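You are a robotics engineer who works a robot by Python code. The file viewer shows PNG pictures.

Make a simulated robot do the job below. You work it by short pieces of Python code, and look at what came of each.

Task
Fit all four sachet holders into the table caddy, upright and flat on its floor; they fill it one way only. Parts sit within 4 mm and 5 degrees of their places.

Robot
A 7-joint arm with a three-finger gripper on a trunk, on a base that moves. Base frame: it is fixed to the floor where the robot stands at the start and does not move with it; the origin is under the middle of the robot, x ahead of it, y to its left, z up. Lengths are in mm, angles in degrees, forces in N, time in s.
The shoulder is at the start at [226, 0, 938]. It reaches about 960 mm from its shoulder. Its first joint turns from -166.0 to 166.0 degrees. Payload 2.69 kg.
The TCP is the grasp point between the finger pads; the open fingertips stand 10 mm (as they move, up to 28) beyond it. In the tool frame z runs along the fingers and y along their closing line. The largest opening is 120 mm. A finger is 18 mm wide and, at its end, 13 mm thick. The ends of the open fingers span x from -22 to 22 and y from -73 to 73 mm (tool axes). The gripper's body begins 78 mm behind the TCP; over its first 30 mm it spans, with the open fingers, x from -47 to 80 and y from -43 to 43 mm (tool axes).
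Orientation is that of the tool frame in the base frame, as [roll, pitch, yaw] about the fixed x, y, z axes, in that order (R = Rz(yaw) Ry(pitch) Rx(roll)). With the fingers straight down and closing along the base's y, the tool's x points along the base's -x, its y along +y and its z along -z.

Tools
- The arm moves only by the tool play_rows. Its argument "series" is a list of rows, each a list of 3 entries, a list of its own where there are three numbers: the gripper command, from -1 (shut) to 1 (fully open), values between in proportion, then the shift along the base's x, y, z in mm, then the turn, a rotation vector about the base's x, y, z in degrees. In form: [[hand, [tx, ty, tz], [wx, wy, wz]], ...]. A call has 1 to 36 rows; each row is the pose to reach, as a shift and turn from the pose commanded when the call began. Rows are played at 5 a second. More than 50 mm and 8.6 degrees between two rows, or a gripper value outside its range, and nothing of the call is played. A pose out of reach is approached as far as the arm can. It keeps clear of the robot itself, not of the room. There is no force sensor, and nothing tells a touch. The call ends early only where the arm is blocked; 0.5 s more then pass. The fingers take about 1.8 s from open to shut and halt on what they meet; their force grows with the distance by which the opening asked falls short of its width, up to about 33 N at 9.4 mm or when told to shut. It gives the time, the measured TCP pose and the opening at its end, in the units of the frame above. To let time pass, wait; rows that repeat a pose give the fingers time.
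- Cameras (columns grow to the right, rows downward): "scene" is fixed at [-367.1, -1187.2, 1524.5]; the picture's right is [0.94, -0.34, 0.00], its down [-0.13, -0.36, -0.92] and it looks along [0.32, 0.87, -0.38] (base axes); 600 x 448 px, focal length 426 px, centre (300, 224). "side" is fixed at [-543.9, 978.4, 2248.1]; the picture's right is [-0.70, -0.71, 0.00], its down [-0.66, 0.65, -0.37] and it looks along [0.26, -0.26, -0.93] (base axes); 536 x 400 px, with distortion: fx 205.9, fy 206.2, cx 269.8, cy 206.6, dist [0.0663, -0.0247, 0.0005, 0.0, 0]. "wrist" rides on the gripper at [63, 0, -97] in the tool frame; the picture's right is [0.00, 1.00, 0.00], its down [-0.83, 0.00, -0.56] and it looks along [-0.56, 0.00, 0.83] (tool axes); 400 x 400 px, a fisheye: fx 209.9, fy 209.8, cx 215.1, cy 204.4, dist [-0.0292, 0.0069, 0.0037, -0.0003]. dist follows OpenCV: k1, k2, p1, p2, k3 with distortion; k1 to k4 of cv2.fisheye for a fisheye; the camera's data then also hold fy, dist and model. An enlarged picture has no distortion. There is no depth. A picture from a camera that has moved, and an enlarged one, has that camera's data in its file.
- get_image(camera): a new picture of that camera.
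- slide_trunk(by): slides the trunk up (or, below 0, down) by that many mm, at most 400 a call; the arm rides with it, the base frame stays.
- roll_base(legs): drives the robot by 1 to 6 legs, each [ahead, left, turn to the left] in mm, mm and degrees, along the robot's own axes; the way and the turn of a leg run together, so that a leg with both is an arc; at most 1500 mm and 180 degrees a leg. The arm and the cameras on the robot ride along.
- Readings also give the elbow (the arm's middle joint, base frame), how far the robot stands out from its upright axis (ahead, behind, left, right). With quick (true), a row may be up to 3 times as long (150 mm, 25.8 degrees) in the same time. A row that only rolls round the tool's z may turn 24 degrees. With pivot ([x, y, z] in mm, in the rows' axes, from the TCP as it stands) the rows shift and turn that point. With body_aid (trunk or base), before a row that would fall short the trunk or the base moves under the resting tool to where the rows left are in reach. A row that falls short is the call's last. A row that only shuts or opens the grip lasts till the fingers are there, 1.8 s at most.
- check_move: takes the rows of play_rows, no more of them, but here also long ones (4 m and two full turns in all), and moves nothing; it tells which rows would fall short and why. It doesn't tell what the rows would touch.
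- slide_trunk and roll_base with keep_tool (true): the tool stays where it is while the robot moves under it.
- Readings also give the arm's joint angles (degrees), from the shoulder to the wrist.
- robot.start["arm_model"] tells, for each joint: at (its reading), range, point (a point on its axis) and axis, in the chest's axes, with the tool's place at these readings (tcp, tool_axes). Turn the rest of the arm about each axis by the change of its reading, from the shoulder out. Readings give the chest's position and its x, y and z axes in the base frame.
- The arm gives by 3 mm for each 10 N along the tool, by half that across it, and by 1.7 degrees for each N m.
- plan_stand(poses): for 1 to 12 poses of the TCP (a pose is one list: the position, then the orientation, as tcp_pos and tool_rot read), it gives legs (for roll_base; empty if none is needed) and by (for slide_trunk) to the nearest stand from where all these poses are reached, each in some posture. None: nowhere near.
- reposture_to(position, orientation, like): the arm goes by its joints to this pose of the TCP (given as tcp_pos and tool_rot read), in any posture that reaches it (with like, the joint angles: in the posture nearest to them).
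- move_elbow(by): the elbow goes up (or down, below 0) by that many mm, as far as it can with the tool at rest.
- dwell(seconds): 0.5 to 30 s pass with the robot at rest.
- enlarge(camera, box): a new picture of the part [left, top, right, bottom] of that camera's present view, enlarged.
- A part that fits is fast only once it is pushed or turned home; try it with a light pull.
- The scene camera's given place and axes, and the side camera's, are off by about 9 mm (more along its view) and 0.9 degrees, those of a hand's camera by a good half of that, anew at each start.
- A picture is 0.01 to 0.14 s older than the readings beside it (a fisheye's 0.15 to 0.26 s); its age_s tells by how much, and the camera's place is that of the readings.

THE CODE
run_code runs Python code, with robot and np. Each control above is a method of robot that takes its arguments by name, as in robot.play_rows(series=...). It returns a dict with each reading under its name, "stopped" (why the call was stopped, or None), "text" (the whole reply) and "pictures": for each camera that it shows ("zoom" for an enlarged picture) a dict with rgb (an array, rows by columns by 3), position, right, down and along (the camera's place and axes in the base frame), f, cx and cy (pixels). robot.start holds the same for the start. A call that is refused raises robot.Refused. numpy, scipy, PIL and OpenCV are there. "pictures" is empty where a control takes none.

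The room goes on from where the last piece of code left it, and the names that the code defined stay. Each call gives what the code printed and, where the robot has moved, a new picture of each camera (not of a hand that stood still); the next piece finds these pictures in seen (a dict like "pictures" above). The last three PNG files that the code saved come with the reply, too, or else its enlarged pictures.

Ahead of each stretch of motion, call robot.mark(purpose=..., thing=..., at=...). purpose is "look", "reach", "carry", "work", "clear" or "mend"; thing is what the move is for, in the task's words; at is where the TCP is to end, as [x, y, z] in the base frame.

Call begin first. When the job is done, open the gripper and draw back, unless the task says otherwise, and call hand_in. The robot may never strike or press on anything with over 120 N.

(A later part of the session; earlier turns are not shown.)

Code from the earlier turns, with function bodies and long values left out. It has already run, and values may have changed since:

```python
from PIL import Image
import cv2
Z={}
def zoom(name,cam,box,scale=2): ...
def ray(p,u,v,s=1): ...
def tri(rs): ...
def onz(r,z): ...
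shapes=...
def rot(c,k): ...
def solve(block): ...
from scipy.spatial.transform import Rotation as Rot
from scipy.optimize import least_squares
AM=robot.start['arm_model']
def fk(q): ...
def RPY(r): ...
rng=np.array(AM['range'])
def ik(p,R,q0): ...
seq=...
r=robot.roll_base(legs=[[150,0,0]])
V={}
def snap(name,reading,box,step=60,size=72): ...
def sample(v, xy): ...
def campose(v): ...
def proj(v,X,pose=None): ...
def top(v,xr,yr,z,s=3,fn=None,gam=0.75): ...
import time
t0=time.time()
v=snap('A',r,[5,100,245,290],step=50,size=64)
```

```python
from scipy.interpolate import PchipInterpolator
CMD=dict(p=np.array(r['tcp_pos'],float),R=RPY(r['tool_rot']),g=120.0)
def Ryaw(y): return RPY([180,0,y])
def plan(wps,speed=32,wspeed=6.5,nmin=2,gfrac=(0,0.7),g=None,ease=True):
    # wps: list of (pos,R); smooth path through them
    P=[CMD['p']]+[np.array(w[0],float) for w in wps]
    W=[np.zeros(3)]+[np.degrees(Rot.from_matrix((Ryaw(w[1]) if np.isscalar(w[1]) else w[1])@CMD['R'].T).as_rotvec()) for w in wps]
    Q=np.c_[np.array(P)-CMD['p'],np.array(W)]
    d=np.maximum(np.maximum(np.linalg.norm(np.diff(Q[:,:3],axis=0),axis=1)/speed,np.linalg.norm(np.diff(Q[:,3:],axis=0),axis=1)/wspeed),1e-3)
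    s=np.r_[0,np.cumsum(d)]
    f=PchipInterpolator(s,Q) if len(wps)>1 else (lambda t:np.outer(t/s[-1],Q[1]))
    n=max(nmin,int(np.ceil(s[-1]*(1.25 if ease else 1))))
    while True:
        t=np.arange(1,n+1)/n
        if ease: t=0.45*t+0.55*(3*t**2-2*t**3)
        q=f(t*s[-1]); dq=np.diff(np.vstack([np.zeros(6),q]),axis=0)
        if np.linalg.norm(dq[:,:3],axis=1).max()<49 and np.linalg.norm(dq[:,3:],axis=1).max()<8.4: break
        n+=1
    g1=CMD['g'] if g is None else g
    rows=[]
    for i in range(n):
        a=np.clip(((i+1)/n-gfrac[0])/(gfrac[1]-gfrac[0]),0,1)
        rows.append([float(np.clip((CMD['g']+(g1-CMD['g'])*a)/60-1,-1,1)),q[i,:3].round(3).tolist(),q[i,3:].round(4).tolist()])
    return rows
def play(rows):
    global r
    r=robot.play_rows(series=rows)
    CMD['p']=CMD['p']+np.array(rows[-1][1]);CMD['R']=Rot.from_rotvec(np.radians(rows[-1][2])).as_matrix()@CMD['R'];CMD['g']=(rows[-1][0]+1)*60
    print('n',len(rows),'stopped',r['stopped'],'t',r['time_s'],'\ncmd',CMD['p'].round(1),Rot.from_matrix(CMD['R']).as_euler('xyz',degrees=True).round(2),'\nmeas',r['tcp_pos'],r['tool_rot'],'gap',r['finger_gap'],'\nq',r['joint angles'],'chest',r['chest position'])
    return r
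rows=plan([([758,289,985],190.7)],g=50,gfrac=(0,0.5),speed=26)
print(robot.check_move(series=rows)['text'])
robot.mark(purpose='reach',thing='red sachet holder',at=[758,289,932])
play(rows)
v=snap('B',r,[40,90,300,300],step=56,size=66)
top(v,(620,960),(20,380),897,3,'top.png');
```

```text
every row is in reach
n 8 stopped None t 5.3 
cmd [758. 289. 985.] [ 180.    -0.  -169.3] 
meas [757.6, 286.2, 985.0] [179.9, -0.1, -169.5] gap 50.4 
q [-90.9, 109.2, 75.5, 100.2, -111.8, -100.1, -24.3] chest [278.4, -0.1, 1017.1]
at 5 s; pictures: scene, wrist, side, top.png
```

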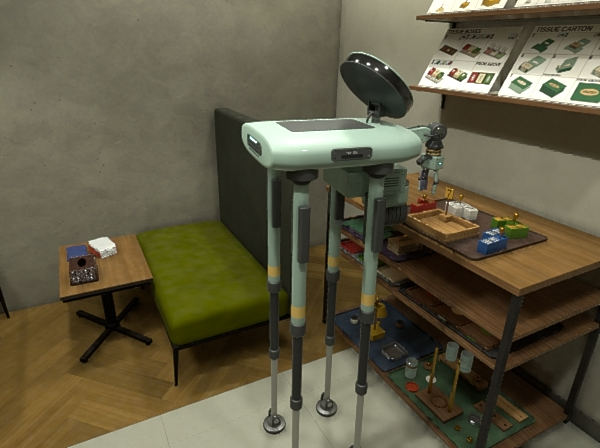

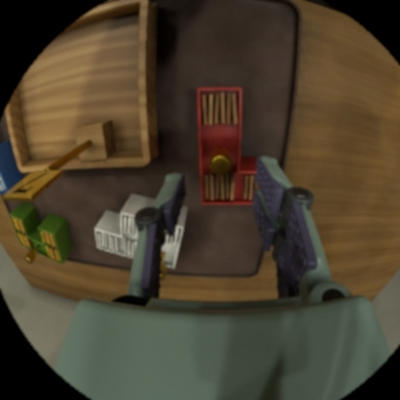

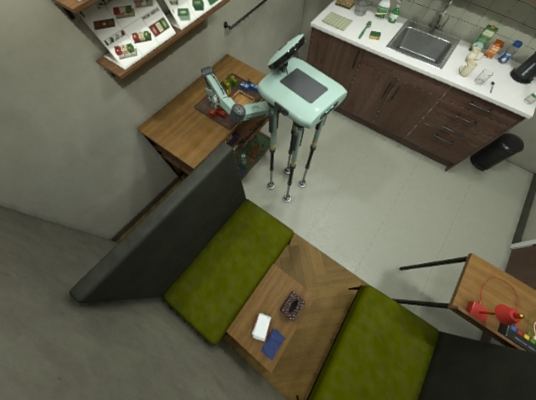

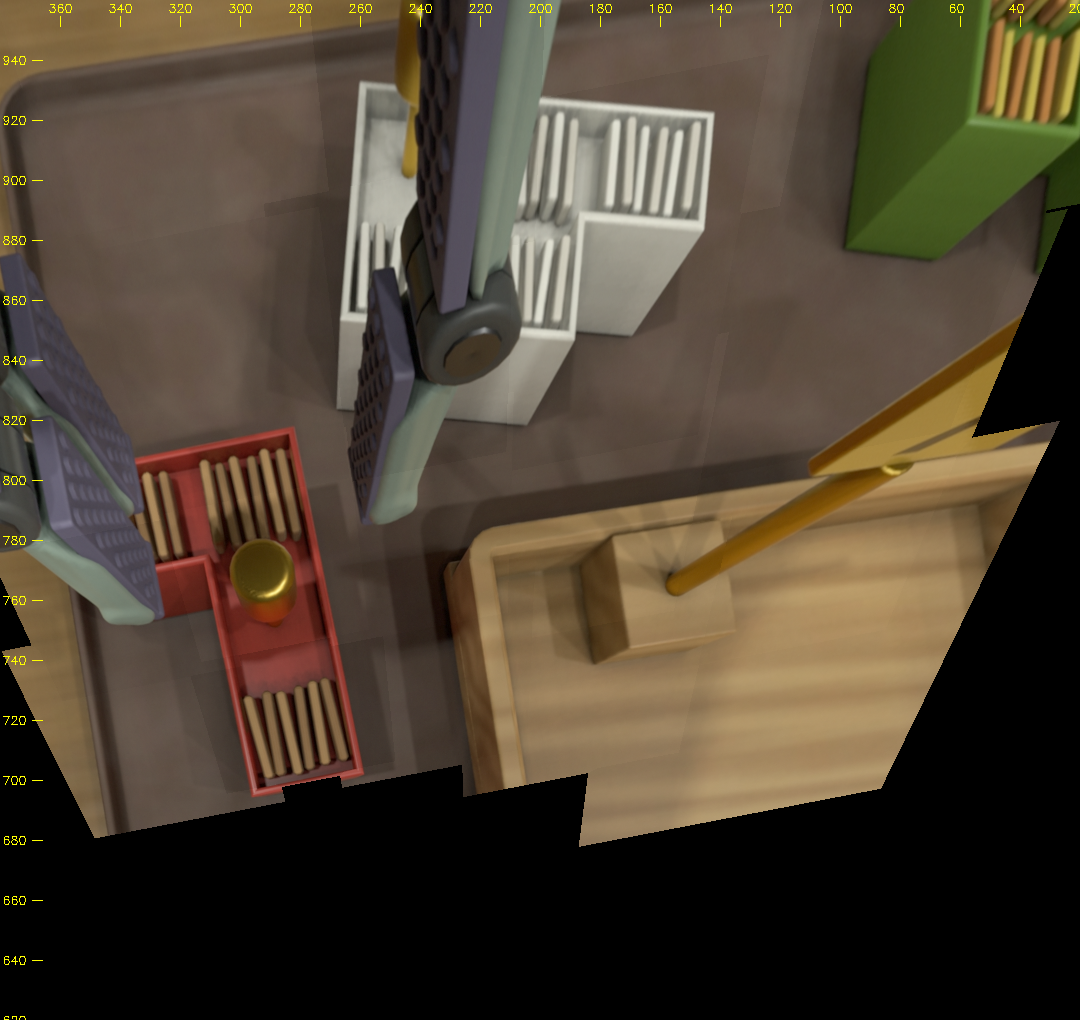

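```python
def more(name,box,step=56,size=66):
    old=V[name]; v2=snap('_tmp',dict(tcp_pos=old['tcp'],tool_rot=old['rot'],finger_gap=old['gap']),box,step,size); old['tiles']+=v2['tiles']
more('B',[20,20,300,100])
def virt(v,xr,yr,f=1200,fn=None,gam=0.6,grid=True):
    xs=xr[0]+np.arange(int((xr[1]-xr[0])*f))/f; ys=yr[0]+np.arange(int((yr[1]-yr[0])*f))/f
    xy=np.stack(np.meshgrid(xs,ys),-1); im,_=sample(v,xy); im=(255*(im/255)**gam).astype(np.uint8)
    if fn: Image.fromarray(im).save(fn)
    return im
virt(V['B'],(-0.35,0.45),(-0.35,0.25),1500,'a.png');
print(V['B']['pos'],V['B']['R'].T, V['B']['tcp'],V['B']['rot'])
for n in 'AB':
    Rt=RPY(V[n]['rot']);print(Rt.T@(V[n]['pos']-V[n]['tcp']),(Rt.T@V[n]['R']).T.round(4))
```

```text
[ 693.8  272.7 1081.8] [[-1.89027611e-01  9.81971591e-01 -5.97117411e-04]
 [ 8.16262719e-01  1.57466951e-01  5.55805121e-01]
 [ 5.45878865e-01  1.04575109e-01 -8.31312403e-01]] [757.6 286.2 985. ] [ 1.799e+02 -1.000e-01 -1.695e+02]
[ 64.06334262  -2.71152252 -96.18833493] [[ 4.800e-03  1.000e+00  3.000e-04]
 [-8.302e-01  4.200e-03 -5.574e-01]
 [-5.574e-01  2.500e-03  8.302e-01]]
[ 65.36069119  -1.47856327 -96.68879924] [[ 0.0069  1.      0.0024]
 [-0.8303  0.0071 -0.5572]
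 [-0.5572  0.0019  0.8303]]
at 5 s; pictures: a.png
```

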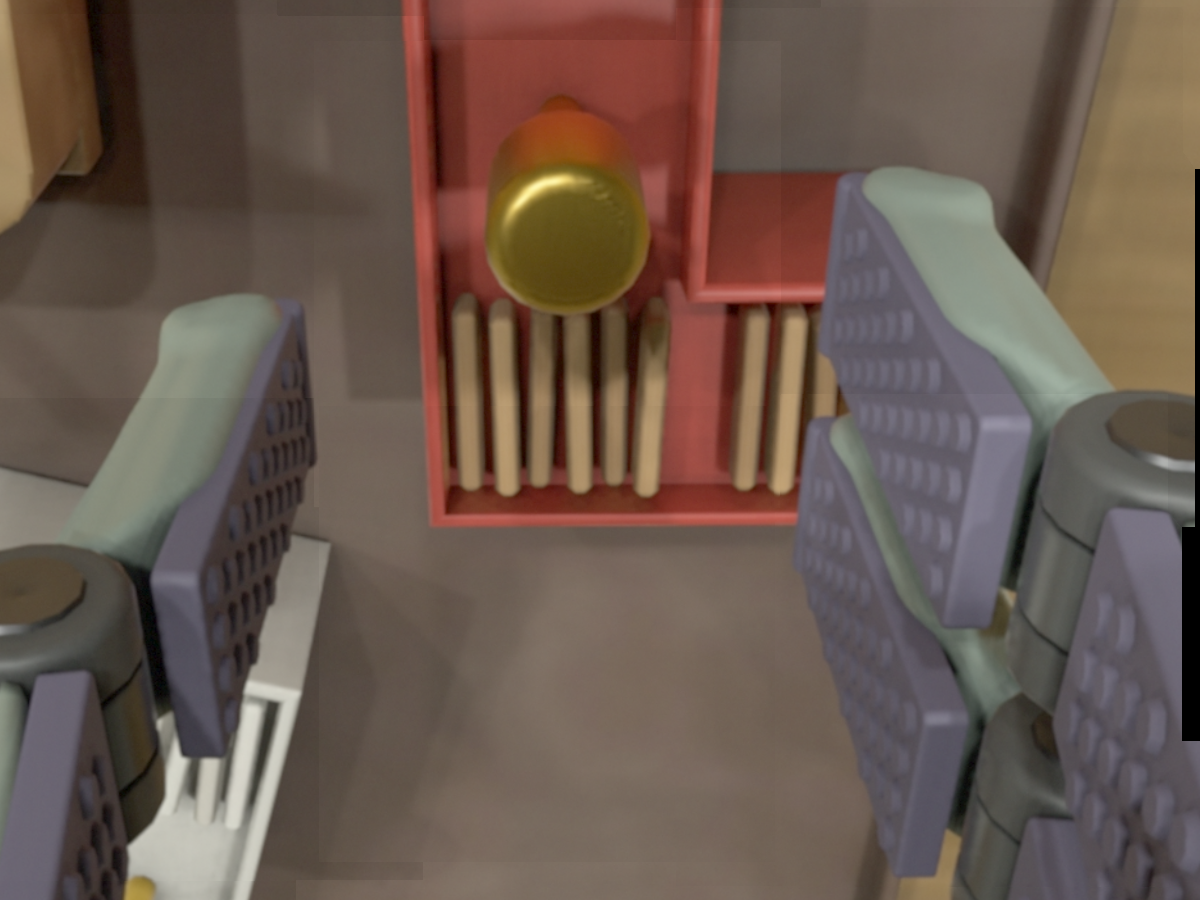

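```python
g=robot.get_image(camera='wrist');print(g['text']);p=g['pictures']['wrist'];print({a:b for a,b in p.items() if a!='rgb'})
print({a:b for a,b in seen['wrist'].items() if a!='rgb'})
print([tuple(t['position']) for t in V['B']['tiles']][::6],[tuple(t['position']) for t in V['A']['tiles']][::6])
print(r['pictures'].keys())
print(robot.check_move(series=[[-0.1667,[0,0,0],[0,0,0]]]))
P,Rr,_=fk(np.array(r['joint angles']));print(P+r['chest position'],Rot.from_matrix(Rr).as_euler('xyz',degrees=True),r['text'])
```

```text
taken
{'position': array([ 693.8,  272.7, 1081.8]), 'right': array([-1.89e-01,  9.82e-01, -6.00e-04]), 'down': array([0.8163, 0.1575, 0.5558]), 'along': array([ 0.5459,  0.1046, -0.8313]), 'f': 209.9, 'cx': 215.1, 'cy': 204.4, 'fy': 209.8, 'dist': array([-0.0292,  0.0069,  0.0037, -0.0003]), 'model': 'fisheye', 'age_s': 0.254}
{'position': array([ 693.8,  272.7, 1081.8]), 'right': array([-1.89e-01,  9.82e-01, -6.00e-04]), 'down': array([0.8163, 0.1575, 0.5558]), 'along': array([ 0.5459,  0.1046, -0.8313]), 'f': 209.9, 'cx': 215.1, 'cy': 204.4, 'fy': 209.8, 'dist': array([-0.0292,  0.0069,  0.0037, -0.0003]), 'model': 'fisheye', 'age_s': 0.254}
[(np.float64(693.8), np.float64(272.7), np.float64(1081.8)), (np.float64(693.8), np.float64(272.7), np.float64(1081.8)), (np.float64(693.8), np.float64(272.7), np.float64(1081.8)), (np.float64(693.8), np.float64(272.7), np.float64(1081.8)), (np.float64(693.8), np.float64(272.7), np.float64(1081.8))] [(np.float64(575.3), np.float64(341.0), np.float64(1176.1)), (np.float64(575.3), np.float64(341.0), np.float64(1176.1)), (np.float64(575.3), np.float64(341.0), np.float64(1176.1)), (np.float64(575.3), np.float64(341.0), np.float64(1176.1))]
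dict_keys([])
{'stopped': None, 'text': 'every row is in reach', 'every row is in reach': '', 'pictures': {}}
[756.97089735 285.86925665 984.14027941] [ 1.79992925e+02 -4.58133350e-02 -1.69407616e+02] time_s: 5.3
tcp_pos: [757.6, 286.2, 985.0]
tool_rot: [179.9, -0.1, -169.5]
finger_gap: 50.4
joint angles: [-90.9, 109.2, 75.5, 100.2, -111.8, -100.1, -24.3]
elbow: [407.7, 337.1, 1143.6]
joints allow a turn about the tool's z of: [200.0, -20.0]
trunk travel left (down, up): [-594.0, 19.0]
robot x, y, heading: [152.9, 1.0, -0.0]
stands out: [654.0, 306.0, 406.0, 306.0]
chest position: [278.4, -0.1, 1017.1]
chest axes: [[1.0, -0.0013, 0.0001], [0.0013, 1.0, 0.0], [-0.0001, 0.0, 1.0]]
at 5 s; pictures: scene, wrist, side
```

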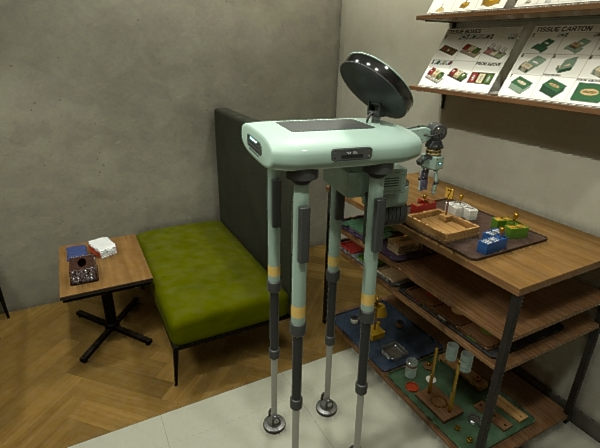

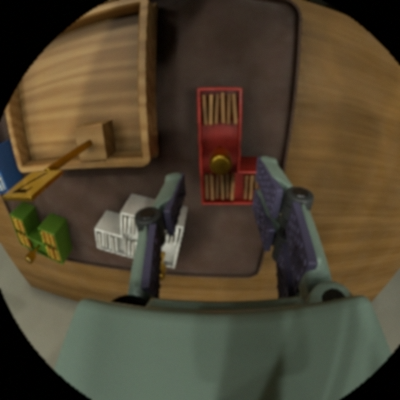

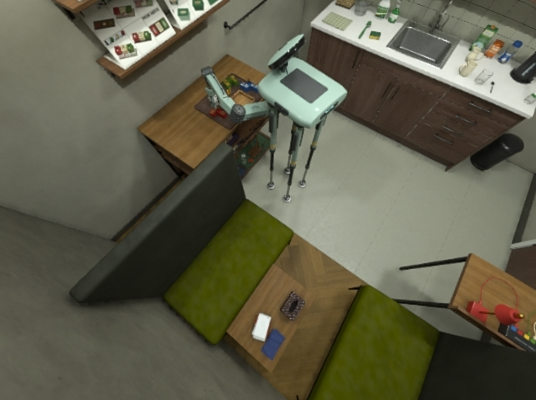

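```python
def chk(wps):
    rows=[[0,(np.array(w[:3],float)-CMD['p']).tolist(),np.degrees(Rot.from_matrix(Ryaw(w[3])@CMD['R'].T).as_rotvec()).tolist()] for w in wps]
    print(robot.check_move(series=rows)['text'])
chk([[758,289,985,220]])
chk([[758,289,985,280]])
chk([[758,289,932,190],[758,289,990,190],[680,150,990,235],[780,70,985,278],[780,70,935,278]])
chk([[758,289,985,100]])
```

```text
every row is in reach
every row is in reach
every row is in reach
every row is in reach
at 5 s; pictures: scene, wrist, side
```

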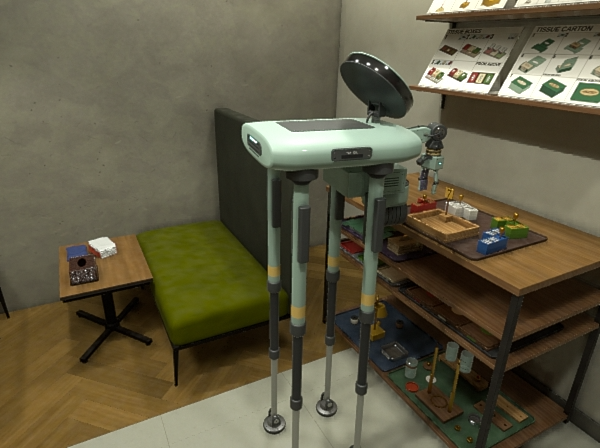

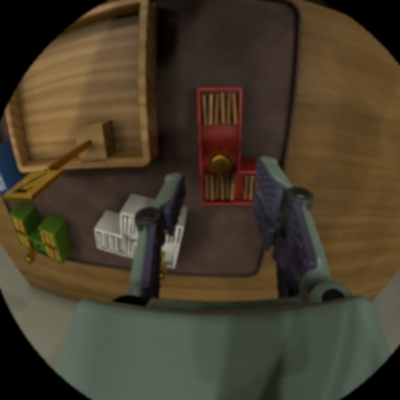

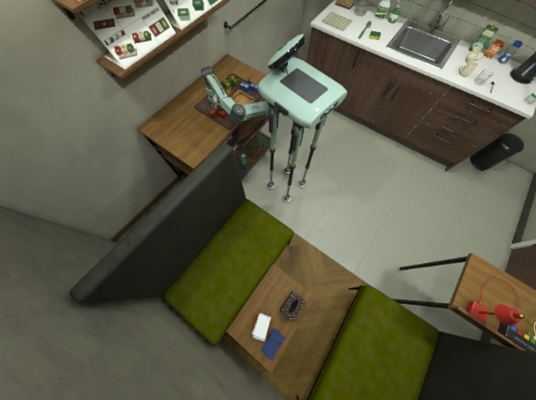

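```python
src=r'''
from scipy.ndimage import gaussian_filter1d
def outline(cells):
    cs=set(cells);E={}
    for (i,j) in cs:
        if (i,j-1) not in cs: E[(i-.5,j-.5)]=(i+.5,j-.5)
        if (i+1,j) not in cs: E[(i+.5,j-.5)]=(i+.5,j+.5)
        if (i,j+1) not in cs: E[(i+.5,j+.5)]=(i-.5,j+.5)
        if (i-1,j) not in cs: E[(i-.5,j+.5)]=(i-.5,j-.5)
    p=min(E);L=[p]
    while E[L[-1]]!=p: L.append(E[L[-1]])
    L=np.array(L);out=[];ins=[]
    for k in range(len(L)):
        a=L[k]-L[k-1];b=L[(k+1)%len(L)]-L[k]
        if abs(a[0]*b[1]-a[1]*b[0])>0: out.append(L[k]);ins.append(np.array([-a[1],a[0]])+np.array([-b[1],b[0]]))
    return np.array(out),np.array(ins)
OUT={n:outline(c) for n,c in shapes.items()}
def Rz(a): 
    a=np.radians(a);return np.array([[np.cos(a),-np.sin(a),0],[np.sin(a),np.cos(a),0],[0,0,1]])
def rv(w): return Rot.from_rotvec(np.radians(w)).as_matrix()
def objpose(P,o):
    q=P[o]
    if o=='caddy': return np.array([q[0],q[1],P['zf'][0]]),Rz(q[2])
    if len(q)==3: return np.array([q[0],q[1],P['zb'][0]]),Rz(q[2])
    return np.array([q[0],q[1],q[3]]),rv([q[4],q[5],0])@Rz(q[2])
def poly(P,o):
    a,b=OUT[o.split('_')[0]];return a*P['c'][0]+b*P['s'][0]
def edges(P,o):
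    t,R=objpose(P,o);E=[]
    if o=='caddy':
        ax,ay=P['a'];h=P['hr'][0];w=P['w'][0];bx,by,bh,bz=P['blk']
        def rect(x0,x1,y0,y1,z): 
            c=[(x0,y0,z),(x1,y0,z),(x1,y1,z),(x0,y1,z)];return [(c[k],c[(k+1)%4]) for k in range(4)]
        E+=rect(-ax,ax,-ay,ay,h)+rect(-ax,ax,-ay,ay,0)+rect(-ax-w,ax+w,-ay-w,ay+w,h)
        E+=rect(bx-bh,ax,by-bh,by+bh,bz)+rect(bx-bh,ax,by-bh,by+bh,0)
        E+=[((bx-bh,by+s*bh,0),(bx-bh,by+s*bh,bz)) for s in(-1,1)]
    else:
        p=poly(P,o);n=len(p);h=P['h'][0]
        E+=[((*p[k],h),(*p[(k+1)%n],h)) for k in range(n)]+[((*p[k],0),(*p[(k+1)%n],0)) for k in range(n)]+[((*p[k],0),(*p[k],h)) for k in range(n)]
    return np.array(E,float)@R.T+t
def boxes(P,o):
    t,R=objpose(P,o);B=[];c=P['c'][0]
    if o=='caddy':
        ax,ay=P['a'];h=P['hr'][0];w=P['w'][0];bx,by,bh,bz=P['blk']
        B=[([-ax-w,-ay-w,-8],[-ax,ay+w,h]),([ax,-ay-w,-8],[ax+w,ay+w,h]),([-ax,-ay-w,-8],[ax,-ay,h]),([-ax,ay,-8],[ax,ay+w,h]),([bx-bh,by-bh,0],[ax,by+bh,bz])]
        B=[(np.array(a)+.3,np.array(b)-.3) for a,b in B]+[([bx-6,by-6,bz],[bx+6,by+6,110]),([bx-5,by-22,98],[bx+5,by+22,148])]
    else:
        cs=shapes[o.split('_')[0]];s=P['s'][0]+.3;h=P['h'][0]-.3;e=c/2-s
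        for (i,j) in cs:
            B.append(([i*c-e,j*c-e,.3],[i*c+e+(2*s if (i+1,j) in cs else 0),j*c+e,h]))
            if (i,j+1) in cs: B.append(([i*c-e,j*c,.3],[i*c+e,j*c+c,h]))
        B+=[([-10,-10,h+12],[10,10,h+40]),([-4,-4,h],[4,4,h+20])]
    return [(t,R,np.array(a,float),np.array(b,float)) for a,b in B]
def fingerboxes(v,pose):
    o,R=pose; Rt=R@Rtc.T; t=o-Rt@ptc; g=v['gap']/2
    B=[([-12,-g-18,-28],[12,-g+3,31]),([-25,g-3,-28],[25,g+18,31]),([-13,-max(g+24,48),-80],[13,-min(g,25)+3,-8]),([-26,min(g,25)-3,-80],[26,max(g+24,48),-8]),([-50,-46,-90],[44,46,-74])]
    return [(t,Rt,np.array(a,float),np.array(b,float)) for a,b in B]
def hidden(o,X,B):
    H=np.zeros(len(X),bool)
    for t,R,a,b in B:
        oo=(o-t)@R;d=(X-o)@R;d=np.where(abs(d)<1e-9,1e-9,d)
        t1=(a-oo)/d;t2=(b-oo)/d;lo=np.minimum(t1,t2).max(1);hi=np.maximum(t1,t2).min(1)
        H|=(lo<hi)&(lo<0.9995)&(hi>0)
    return H
def vpose(P,n):
    q=P['v'+n];return V[n]['pos']+q[:3],rv(q[3:])@V[n]['R']
def extract(P,n,objs,win=1.2,only=None):
    v=V[n];pose=vpose(P,n);B=fingerboxes(v,pose)
    for o in objs: B+=boxes(P,o)
    obs=[]
    for o in (only or objs):
        for k,(a,b) in enumerate(edges(P,o)):
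            if o=='caddy' and k in SKIP: continue
            L=np.linalg.norm(b-a);m=7 if (o=='caddy' and k<12) else 3.5
            ts=np.arange(m,L-m+.01,4.0)/L;X=a+ts[:,None]*(b-a)
            X=X[~hidden(pose[0],X,B)]
            if len(X)==0: continue
            X=X[((X-pose[0])@pose[1])[:,2]>0.35*np.linalg.norm(X-pose[0],axis=1)]
            if len(X)==0: continue
            u=(b-a)/L;d=X-pose[0];D=np.linalg.norm(d,axis=1);nn=np.cross(d,u);sn=np.linalg.norm(nn,axis=1)/D;nn/=np.linalg.norm(nn,axis=1)[:,None]
            st=0.08;off=np.arange(-win-1,win+1.001,st)
            G=X[:,None,None,:]+off[None,:,None,None]*nn[:,None,None,:]+np.linspace(-1.8,1.8,9)[None,None,:,None]*u
            im,ok=sample(v,proj(v,G,pose));pr=im.mean(2);good=(ok>0).all((1,2))&(sn>0.3)
            pr=np.sqrt(pr+4)
            gr=np.linalg.norm(gaussian_filter1d(pr,1.5,axis=1,order=1),axis=2)/st
            for i in np.where(good)[0]:
                g=gr[i];c=[j for j in range(1,len(off)-1) if abs(off[j])<=win and g[j]>g[j-1] and g[j]>=g[j+1]]
                if not c: continue
                j=max(c,key=lambda j:g[j]*np.exp(-0.5*(off[j]/win)**2))
                if g[j]<1.0: continue
                dj=0.5*(g[j-1]-g[j+1])/(g[j-1]-2*g[j]+g[j+1])
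                Y=X[i]+(off[j]+dj*st)*nn[i];c3=(Y-pose[0])@pose[1]
                obs.append((n,o,k,c3/np.linalg.norm(c3),D[i],off[j]))
    return obs
def resid(P,groups):
    out=[];Ec={};Pc={}
    for (n,o),(ks,ds,Ds) in groups.items():
        if o not in Ec: Ec[o]=edges(P,o)
        if n not in Pc: Pc[n]=vpose(P,n)
        c,R=Pc[n];E=Ec[o][ks];nn=np.cross(E[:,0]-c,E[:,1]-c);nn/=np.linalg.norm(nn,axis=1)[:,None]
        out.append(np.sum((ds@R.T)*nn,1)*Ds)
    return out
def group(obs):
    G={}
    for n,o,k,d,D,_ in obs: G.setdefault((n,o),[]).append((k,d,D))
    return {k:(np.array([a[0] for a in l]),np.array([a[1] for a in l]),np.array([a[2] for a in l])) for k,l in G.items()}
def fit(P,obs,free,prior,sig=0.5,verbose=True):
    G=group(obs);sz=[len(P[k]) for k in free];ix=np.r_[0,np.cumsum(sz)]
    def un(x):
        Q=dict(P)
        for k,a,b in zip(free,ix,ix[1:]): Q[k]=x[a:b]
        return Q
    x0=np.concatenate([P[k] for k in free]).astype(float)
    def f(x):
        Q=un(x);e=np.concatenate(resid(Q,G));s=0.25
        e=np.sign(e)*s*np.sqrt(np.log1p((e/s)**2))
        return np.r_[e/sig,prior(Q),1e-3*(x-x0)]
    s=least_squares(f,x0,method='lm',x_scale=1.0);P.update(un(s.x))
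    if verbose: print({k:(len(e),round(float(np.median(abs(e))),2)) for k,e in zip(G,resid(P,G))})
    return s
def overlay(P,n,objs,xr,yr,z,s=4,fn='top.png',obs=None,gam=.7):
    v=V[n];pose=vpose(P,n)
    xs=xr[1]-np.arange(int((xr[1]-xr[0])*s))/s; ys=yr[1]-np.arange(int((yr[1]-yr[0])*s))/s
    X=np.stack(np.broadcast_arrays(xs[:,None],ys[None,:],z),-1).astype(float)
    im,_=sample(v,proj(v,X,pose)); im=np.ascontiguousarray((255*(im/255)**gam).astype(np.uint8))
    def px(Y):
        d=Y-pose[0];Q=pose[0]+d*((z-pose[0][2])/d[...,2:3]);return np.stack([(yr[1]-Q[...,1])*s,(xr[1]-Q[...,0])*s],-1)
    B=fingerboxes(v,pose)
    for o in objs: B+=boxes(P,o)
    for o in objs:
        for a,b in edges(P,o):
            L=np.linalg.norm(b-a);X=a+np.linspace(0,1,int(L/2)+1)[:,None]*(b-a);X=X[~hidden(pose[0],X,B)]
            for p in px(X): cv2.circle(im,(int(round(p[0]*16)),int(round(p[1]*16))),12,(0,255,255),-1,cv2.LINE_AA,4)
    for ob in obs or []:
        if ob[0]==n:
            p=px(pose[0]+pose[1]@ob[3]*100);cv2.circle(im,(int(round(p[0]*16)),int(round(p[1]*16))),14,(255,0,255),-1,cv2.LINE_AA,4)
    Image.fromarray(im).save(fn)
'''
exec(src)
ptc=np.array([63.,0,-97]);Rtc=np.array([[0,1,0],[-.8305,0,-.557],[-.557,0,.8305]]).T
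SKIP=set()
# first guess from hand-picked corners in the two top views
def back(n,u,w,xr1,yr1,z=897,s=3):
    X=np.array([xr1-w/s,yr1-u/s,z]);c=(X-V[n]['pos'])@V[n]['R'];return c/np.linalg.norm(c)
for n,(a,b) in dict(r_fr=((296,540),(294,428)),r_nr=((363,886),(363,774)),r_nl=((252,908),(253,795)),r_in=((210,669),(207,557)),w_fl=((364,194),(360,82)),w_fr=((718,225),(714,113)),w_nr=((708,342),(703,229)),w_nl=((344,430),(340,320)),w_n2=((577,451),(573,338)),wb=((516,561),(527,424)),wb2=((629,466),(633,335)),wb3=((313,543),(337,409)),c_fl=((493,674),(493,558))).items():
    X,e=tri([(V['A']['pos'],V['A']['R']@back('A',*a,1000,380)),(V['B']['pos'],V['B']['R']@back('B',*b,960,380))]);print(n,X.round(1),np.round(e,2))
```

```text
r_fr [814.5 282.1 902.3] [0.73 0.73]
r_nr [702.1 259.9 902. ] [0.62 0.62]
r_nl [695.4 295.9 900.3] [0.78 0.78]
r_in [772.5 310.3 902.5] [0.6 0.6]
w_fl [927.8 260.3 901.8] [0.82 0.82]
w_fr [ 735.9  248.8 1047.8] [0.16 0.16]
w_nr [859.  161.6 921.1] [0.52 0.52]
w_nl [847.4 267.3 905. ] [0.87 0.87]
w_n2 [835.  195.8 911.9] [0.06 0.06]
wb [840.9 192.3 864.2] [0.1 0.1]
wb2 [872.  153.1 868.7] [0.04 0.04]
wb3 [849.3 267.1 861.5] [0.66 0.66]
c_fl [772.4 217.1 900.9] [0.3 0.3]
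at 5 s; pictures: none, as the robot has not moved
```

```python
A_=np.array
P=dict(c=A_([39.5]),s=A_([1.2]),h=A_([42.]),zb=A_([857.]),zf=A_([865.]),hr=A_([30.]),w=A_([8.]),a=A_([80.,100.]),blk=A_([60.,40.,18.5,30.]),
 red=A_([757.,289.5,10.7]),white=A_([910.,242,-5.]),green=A_([970.,-10,-8.]),blue=A_([808.,-108,12.]),caddy=A_([712.,108.,7.6]),vA=np.zeros(6),vB=np.zeros(6))
# hand-picked corners as a first constraint
pts=[]
def addpt(n,u,w,xr1,yr1,fn,z=897,s=3): pts.append((n,back(n,u,w,xr1,yr1,z,s),fn))
def pc(o,cell,ztop):
    a=OUT[o][0];k=int(np.argmin(np.linalg.norm(a-np.array(cell),axis=1)));n=len(a)
    return lambda P:edges(P,o)[k+(0 if ztop else n)][0]
def ce(k): return lambda P:edges(P,'caddy')[k][0]
for (u,w),f in [((296,540),pc('red',(1.5,-.5),1)),((363,886),pc('red',(-1.5,-.5),1)),((252,908),pc('red',(-1.5,.5),1)),((65,584),pc('red',(1.5,1.5),1)),((88,690),pc('red',(.5,1.5),1)),((233,957),pc('red',(-1.5,.5),0)),((331,938),pc('red',(-1.5,-.5),0)),((90,773),pc('red',(.5,1.5),0)),
  ((364,194),pc('white',(.5,.5),1)),((718,225),pc('white',(.5,-2.5),1)),((708,342),pc('white',(-.5,-2.5),1)),((344,430),pc('white',(-1.5,.5),1)),((577,451),pc('white',(-1.5,-1.5),1)),((516,561),pc('white',(-1.5,-1.5),0)),((629,466),pc('white',(-.5,-2.5),0)),((313,543),pc('white',(-1.5,.5),0)),
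  ((1133,1059),ce(0)),((1072,592),ce(1)),((493,674),ce(2)),((557,1140),ce(3)),((996,641),ce(5))]: addpt('A',u,w,1000,380,f)
for (u,w),f in [((294,428),pc('red',(1.5,-.5),1)),((363,774),pc('red',(-1.5,-.5),1)),((253,795),pc('red',(-1.5,.5),1)),((360,82),pc('white',(.5,.5),1)),((714,113),pc('white',(.5,-2.5),1)),((703,229),pc('white',(-.5,-2.5),1)),((340,320),pc('white',(-1.5,.5),1)),((573,338),pc('white',(-1.5,-1.5),1)),((527,424),pc('white',(-1.5,-1.5),0)),((633,335),pc('white',(-.5,-2.5),0)),((337,409),pc('white',(-1.5,.5),0)),
  ((493,558),ce(2)),((734,630),ce(12)),((630,647),ce(15)),((594,663),ce(19)),((980,506),ce(5)),((971,122),pc('green',(-1.5,1.5),1)),((846,248),pc('green',(-1.5,1.5),0)),((934,260),pc('green',(-1.5,.5),0))]: addpt('B',u,w,960,380,f)
def ptres(P,pts):
    out=[]
    for n,d,f in pts:
        o,R=vpose(P,n);X=f(P)-o;out.append(np.cross(R@d,X))
    return np.array(out)
def fitpts(P,pts,free,prior):
    sz=[len(P[k]) for k in free];ix=np.r_[0,np.cumsum(sz)]
    def un(x):
        Q=dict(P)
        for k,a,b in zip(free,ix,ix[1:]): Q[k]=x[a:b]
        return Q
    x0=np.concatenate([P[k] for k in free]).astype(float)
    s=least_squares(lambda x:np.r_[ptres(un(x),pts).ravel()/.4,prior(un(x)),.02*(x-x0)],x0);P.update(un(s.x));print(np.linalg.norm(ptres(P,pts),axis=1).round(1))
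def pr0(Q): return np.r_[(Q['vA']-Q['vB'])/A_([1.4,1.4,1.4,.2,.2,.2]),Q['vB']/A_([3,3,3,.5,.5,.5])]
fitpts(P,pts,['c','s','h','zb','zf','hr','a','blk','red','white','green','caddy','vA','vB'],pr0)
for k in P: print(k,P[k].round(2))
overlay(P,'A',['red','white','caddy'],(600,960),(-20,370),897,3.2,'a.png')
overlay(P,'B',['red','white','caddy','green'],(620,960),(20,370),897,3.2,'b.png')
```

```text
[0.7 0.3 0.2 0.5 1.2 0.2 0.4 0.7 0.2 0.4 0.4 0.1 0.  0.3 0.3 0.1 0.3 0.7
 0.2 0.4 0.7 0.4 0.1 0.3 0.3 0.1 0.4 0.4 0.3 0.5 0.6 0.1 0.5 0.2 0.3 0.1
 0.4 0.7 0.4 0.7]
c [39.72]
s [1.19]
h [42.78]
zb [854.97]
zf [868.79]
hr [23.28]
w [8.]
a [79.18 98.11]
blk [59.73 39.15 17.86 24.63]
red [754.17 288.26  11.05]
white [906.69 241.72  -4.96]
green [965.68  -5.68  -6.09]
blue [ 808. -108.   12.]
caddy [710.06 105.28   8.21]
vA [-0.59 -0.73 -1.31 -0.08  0.41  0.01]
vB [ 0.05  0.   -0.   -0.08  0.51 -0.29]
at 5 s; pictures: a.png, b.png
```

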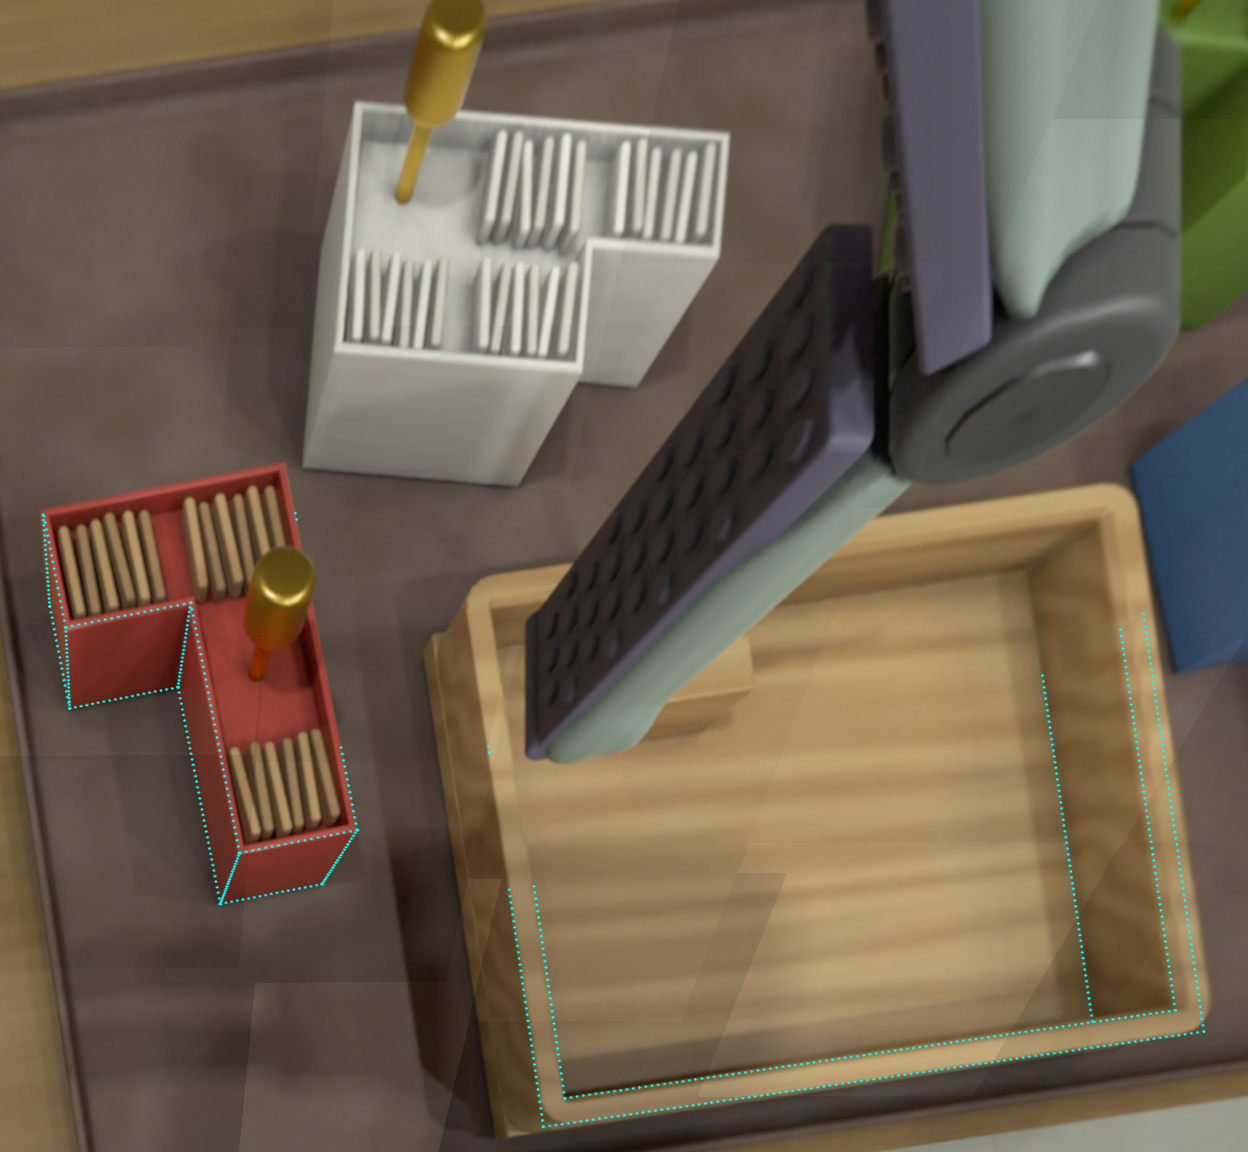

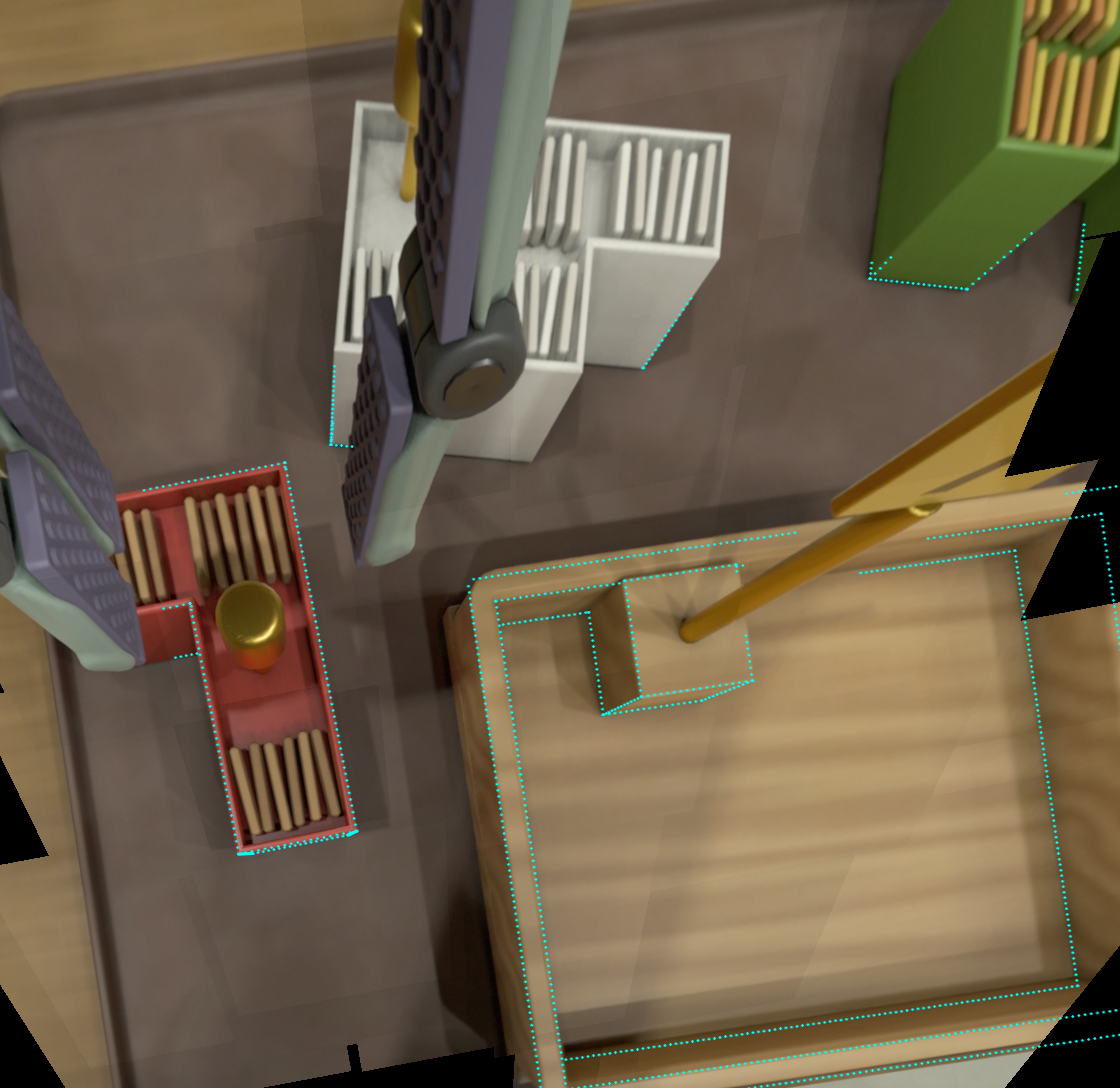

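```python
def fingerboxes(v,pose):
    o,R=pose; Rt=R@Rtc.T; t=o-Rt@(ptc+A_([0,-2.5,0])); g=v['gap']/2; zt=28-18*(g/60)**2
    B=[([-12,-g-17,zt-46],[12,-g+2,zt+2]),([-25,g-2,zt-46],[25,g+17,zt+2])]
    for k in range(6):
        a=k/5; yy=(g+10)*(1-a)+30*a; zz=(zt-45)*(1-a)-72*a
        B+=[([-12,-yy-12,zz-7],[12,-yy+12,zz+7]),([-25,yy-12,zz-7],[25,yy+12,zz+7])]
    B+=[([-50,-46,-90],[28,46,-77])]
    return [(t,Rt,np.array(a,float),np.array(b,float)) for a,b in B]
P['zf']=A_([865.]);P['hr']=A_([30.]);P['a']=A_([80.,100.]);P['caddy']=A_([710.,108,8.2]);P['blk']=A_([60,40,18.5,30.])
fr=['c','s','h','zb','zf','hr','a','w','blk','red','white','green','caddy','vA','vB']
for win in (3,2,1.5,1.0):
    obs=extract(P,'A',['red','white','caddy'],win)+extract(P,'B',['red','white','caddy','green'],win)
    fit(P,obs,fr,pr0)
for k in P: print(k,P[k].round(2))
overlay(P,'A',['red','white','caddy'],(600,840),(-20,260),895,4.2,'a.png',obs)
overlay(P,'B',['red','white','caddy','green'],(600,840),(-20,260),895,4.2,'b.png',obs)
```

```text
{('A', 'red'): (164, 0.18), ('A', 'white'): (148, 0.15), ('A', 'caddy'): (235, 0.25), ('B', 'red'): (83, 0.62), ('B', 'white'): (58, 0.05), ('B', 'caddy'): (366, 0.12), ('B', 'green'): (116, 0.3)}
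{('A', 'red'): (170, 0.09), ('A', 'white'): (151, 0.12), ('A', 'caddy'): (279, 0.16), ('B', 'red'): (84, 0.12), ('B', 'white'): (61, 0.09), ('B', 'caddy'): (345, 0.2), ('B', 'green'): (120, 0.19)}
{('A', 'red'): (170, 0.07), ('A', 'white'): (151, 0.11), ('A', 'caddy'): (264, 0.14), ('B', 'red'): (84, 0.06), ('B', 'white'): (61, 0.08), ('B', 'caddy'): (334, 0.14), ('B', 'green'): (121, 0.27)}
{('A', 'red'): (165, 0.07), ('A', 'white'): (147, 0.12), ('A', 'caddy'): (244, 0.09), ('B', 'red'): (83, 0.05), ('B', 'white'): (58, 0.05), ('B', 'caddy'): (297, 0.09), ('B', 'green'): (119, 0.24)}
c [39.78]
s [0.64]
h [42.97]
zb [853.15]
zf [868.71]
hr [25.45]
w [8.74]
a [79.65 99.43]
blk [59.59 37.95 18.52 24.74]
red [754.33 287.94  11.24]
white [907.81 240.94  -4.91]
green [966.59  -9.25  -7.56]
blue [ 808. -108.   12.]
caddy [710.29 105.25   8.52]
vA [-0.53 -0.48 -0.33 -0.18  0.59 -0.01]
vB [ 0.01  0.    0.01 -0.34  0.61 -0.21]
at 5 s; pictures: a.png, b.png
```

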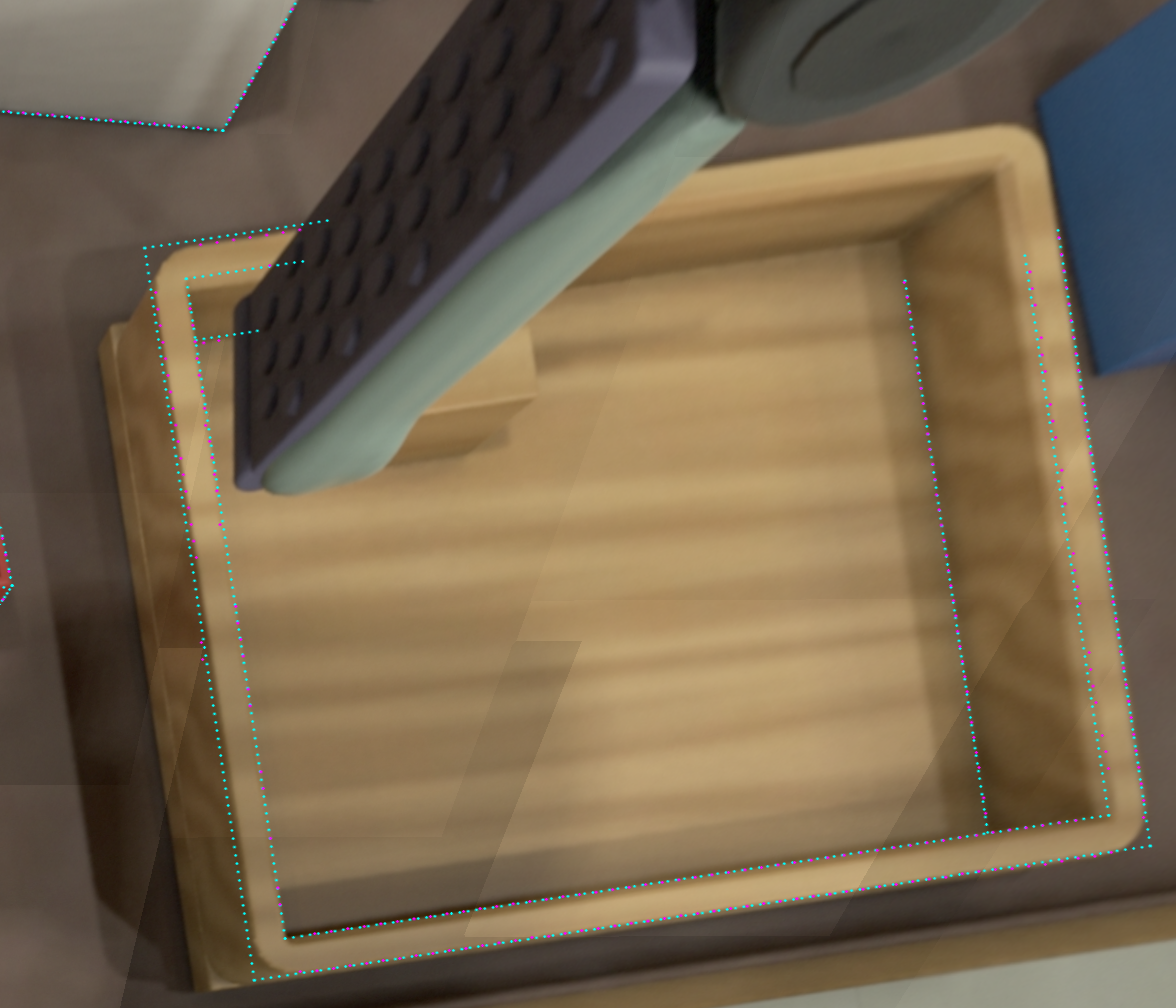

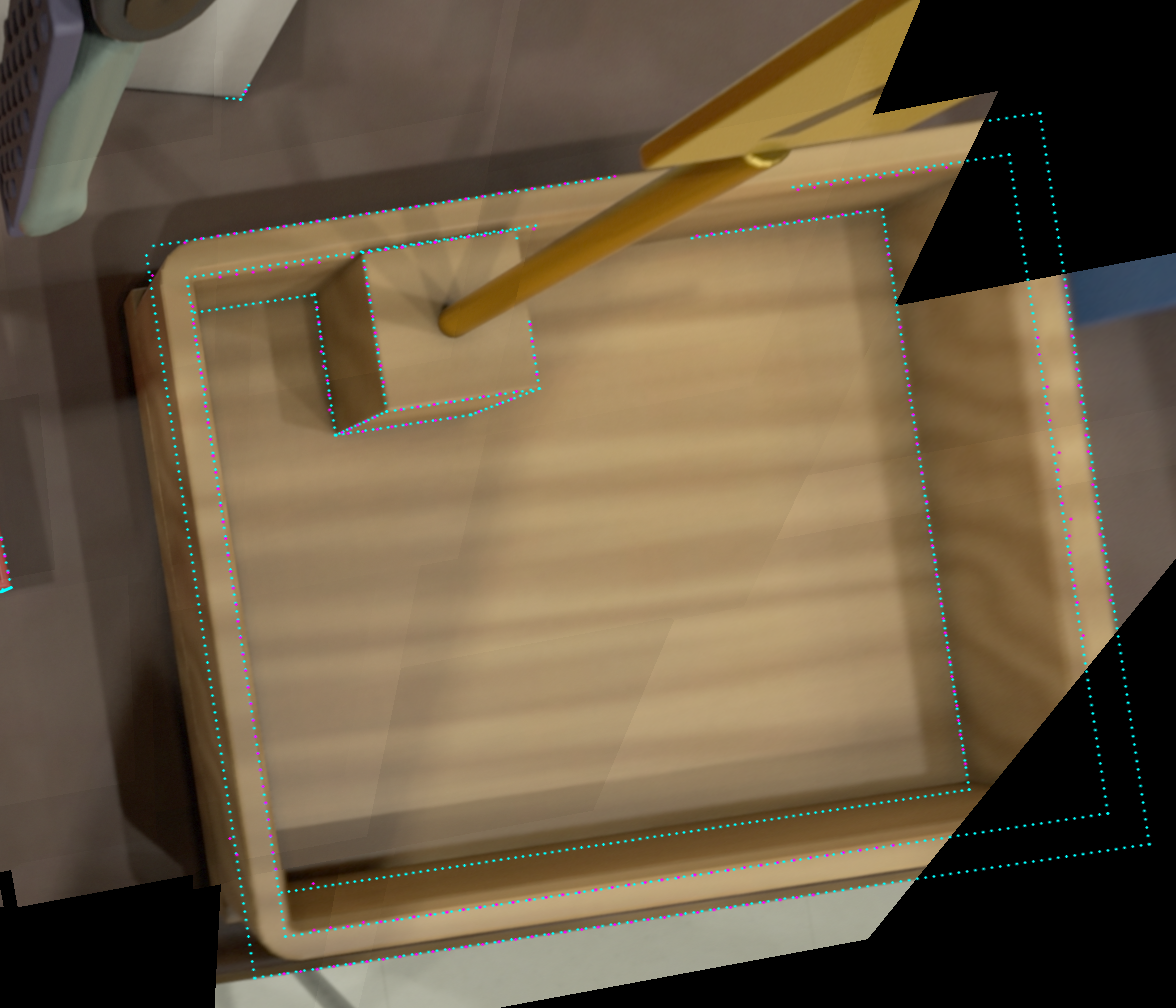

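```python
more('B',[0,40,70,200],step=40,size=50)
def vs(n,X,half,f=2000,gam=.7,norm=True):
    o,R=vpose(P,n);d=A_(X,float)-o;D=np.linalg.norm(d);d/=D;e1=np.cross(d,[1,0,0]);e1/=np.linalg.norm(e1);e2=np.cross(d,e1)
    a=np.linspace(-half,half,560);G=A_(X,float)+a[None,:,None]*e1+a[:,None,None]*e2
    im,_=sample(V[n],proj(V[n],G,(o,R)));lo,hi=np.percentile(im,1),np.percentile(im,99.7)
    return (255*np.clip((im-lo)/(hi-lo),0,1)**gam).astype(np.uint8)
E=edges(P,'caddy')
Image.fromarray(np.vstack([np.hstack([vs('B',E[2][0]-[0,5,10],30),vs('B',E[12][0]+[10,15,-10],35)]),np.hstack([vs('B',E[3][0]-[0,5,10],30),vs('B',E[0][0]-[0,0,10],30)])])).save('a.png')
zoom('sc','scene',[428,215,488,250]);
```

```text
sc {'position': array([ -367.1, -1187.2,  1524.5]), 'right': array([ 0.9401, -0.3409,  0.    ]), 'down': array([-0.1305, -0.36  , -0.9238]), 'along': array([ 0.315 ,  0.8684, -0.3829]), 'f': 4257.3, 'cx': -1280.0, 'cy': 139.0, 'age_s': 0.041} (448, 600, 3)
at 5 s; pictures: a.png, sc.png
```

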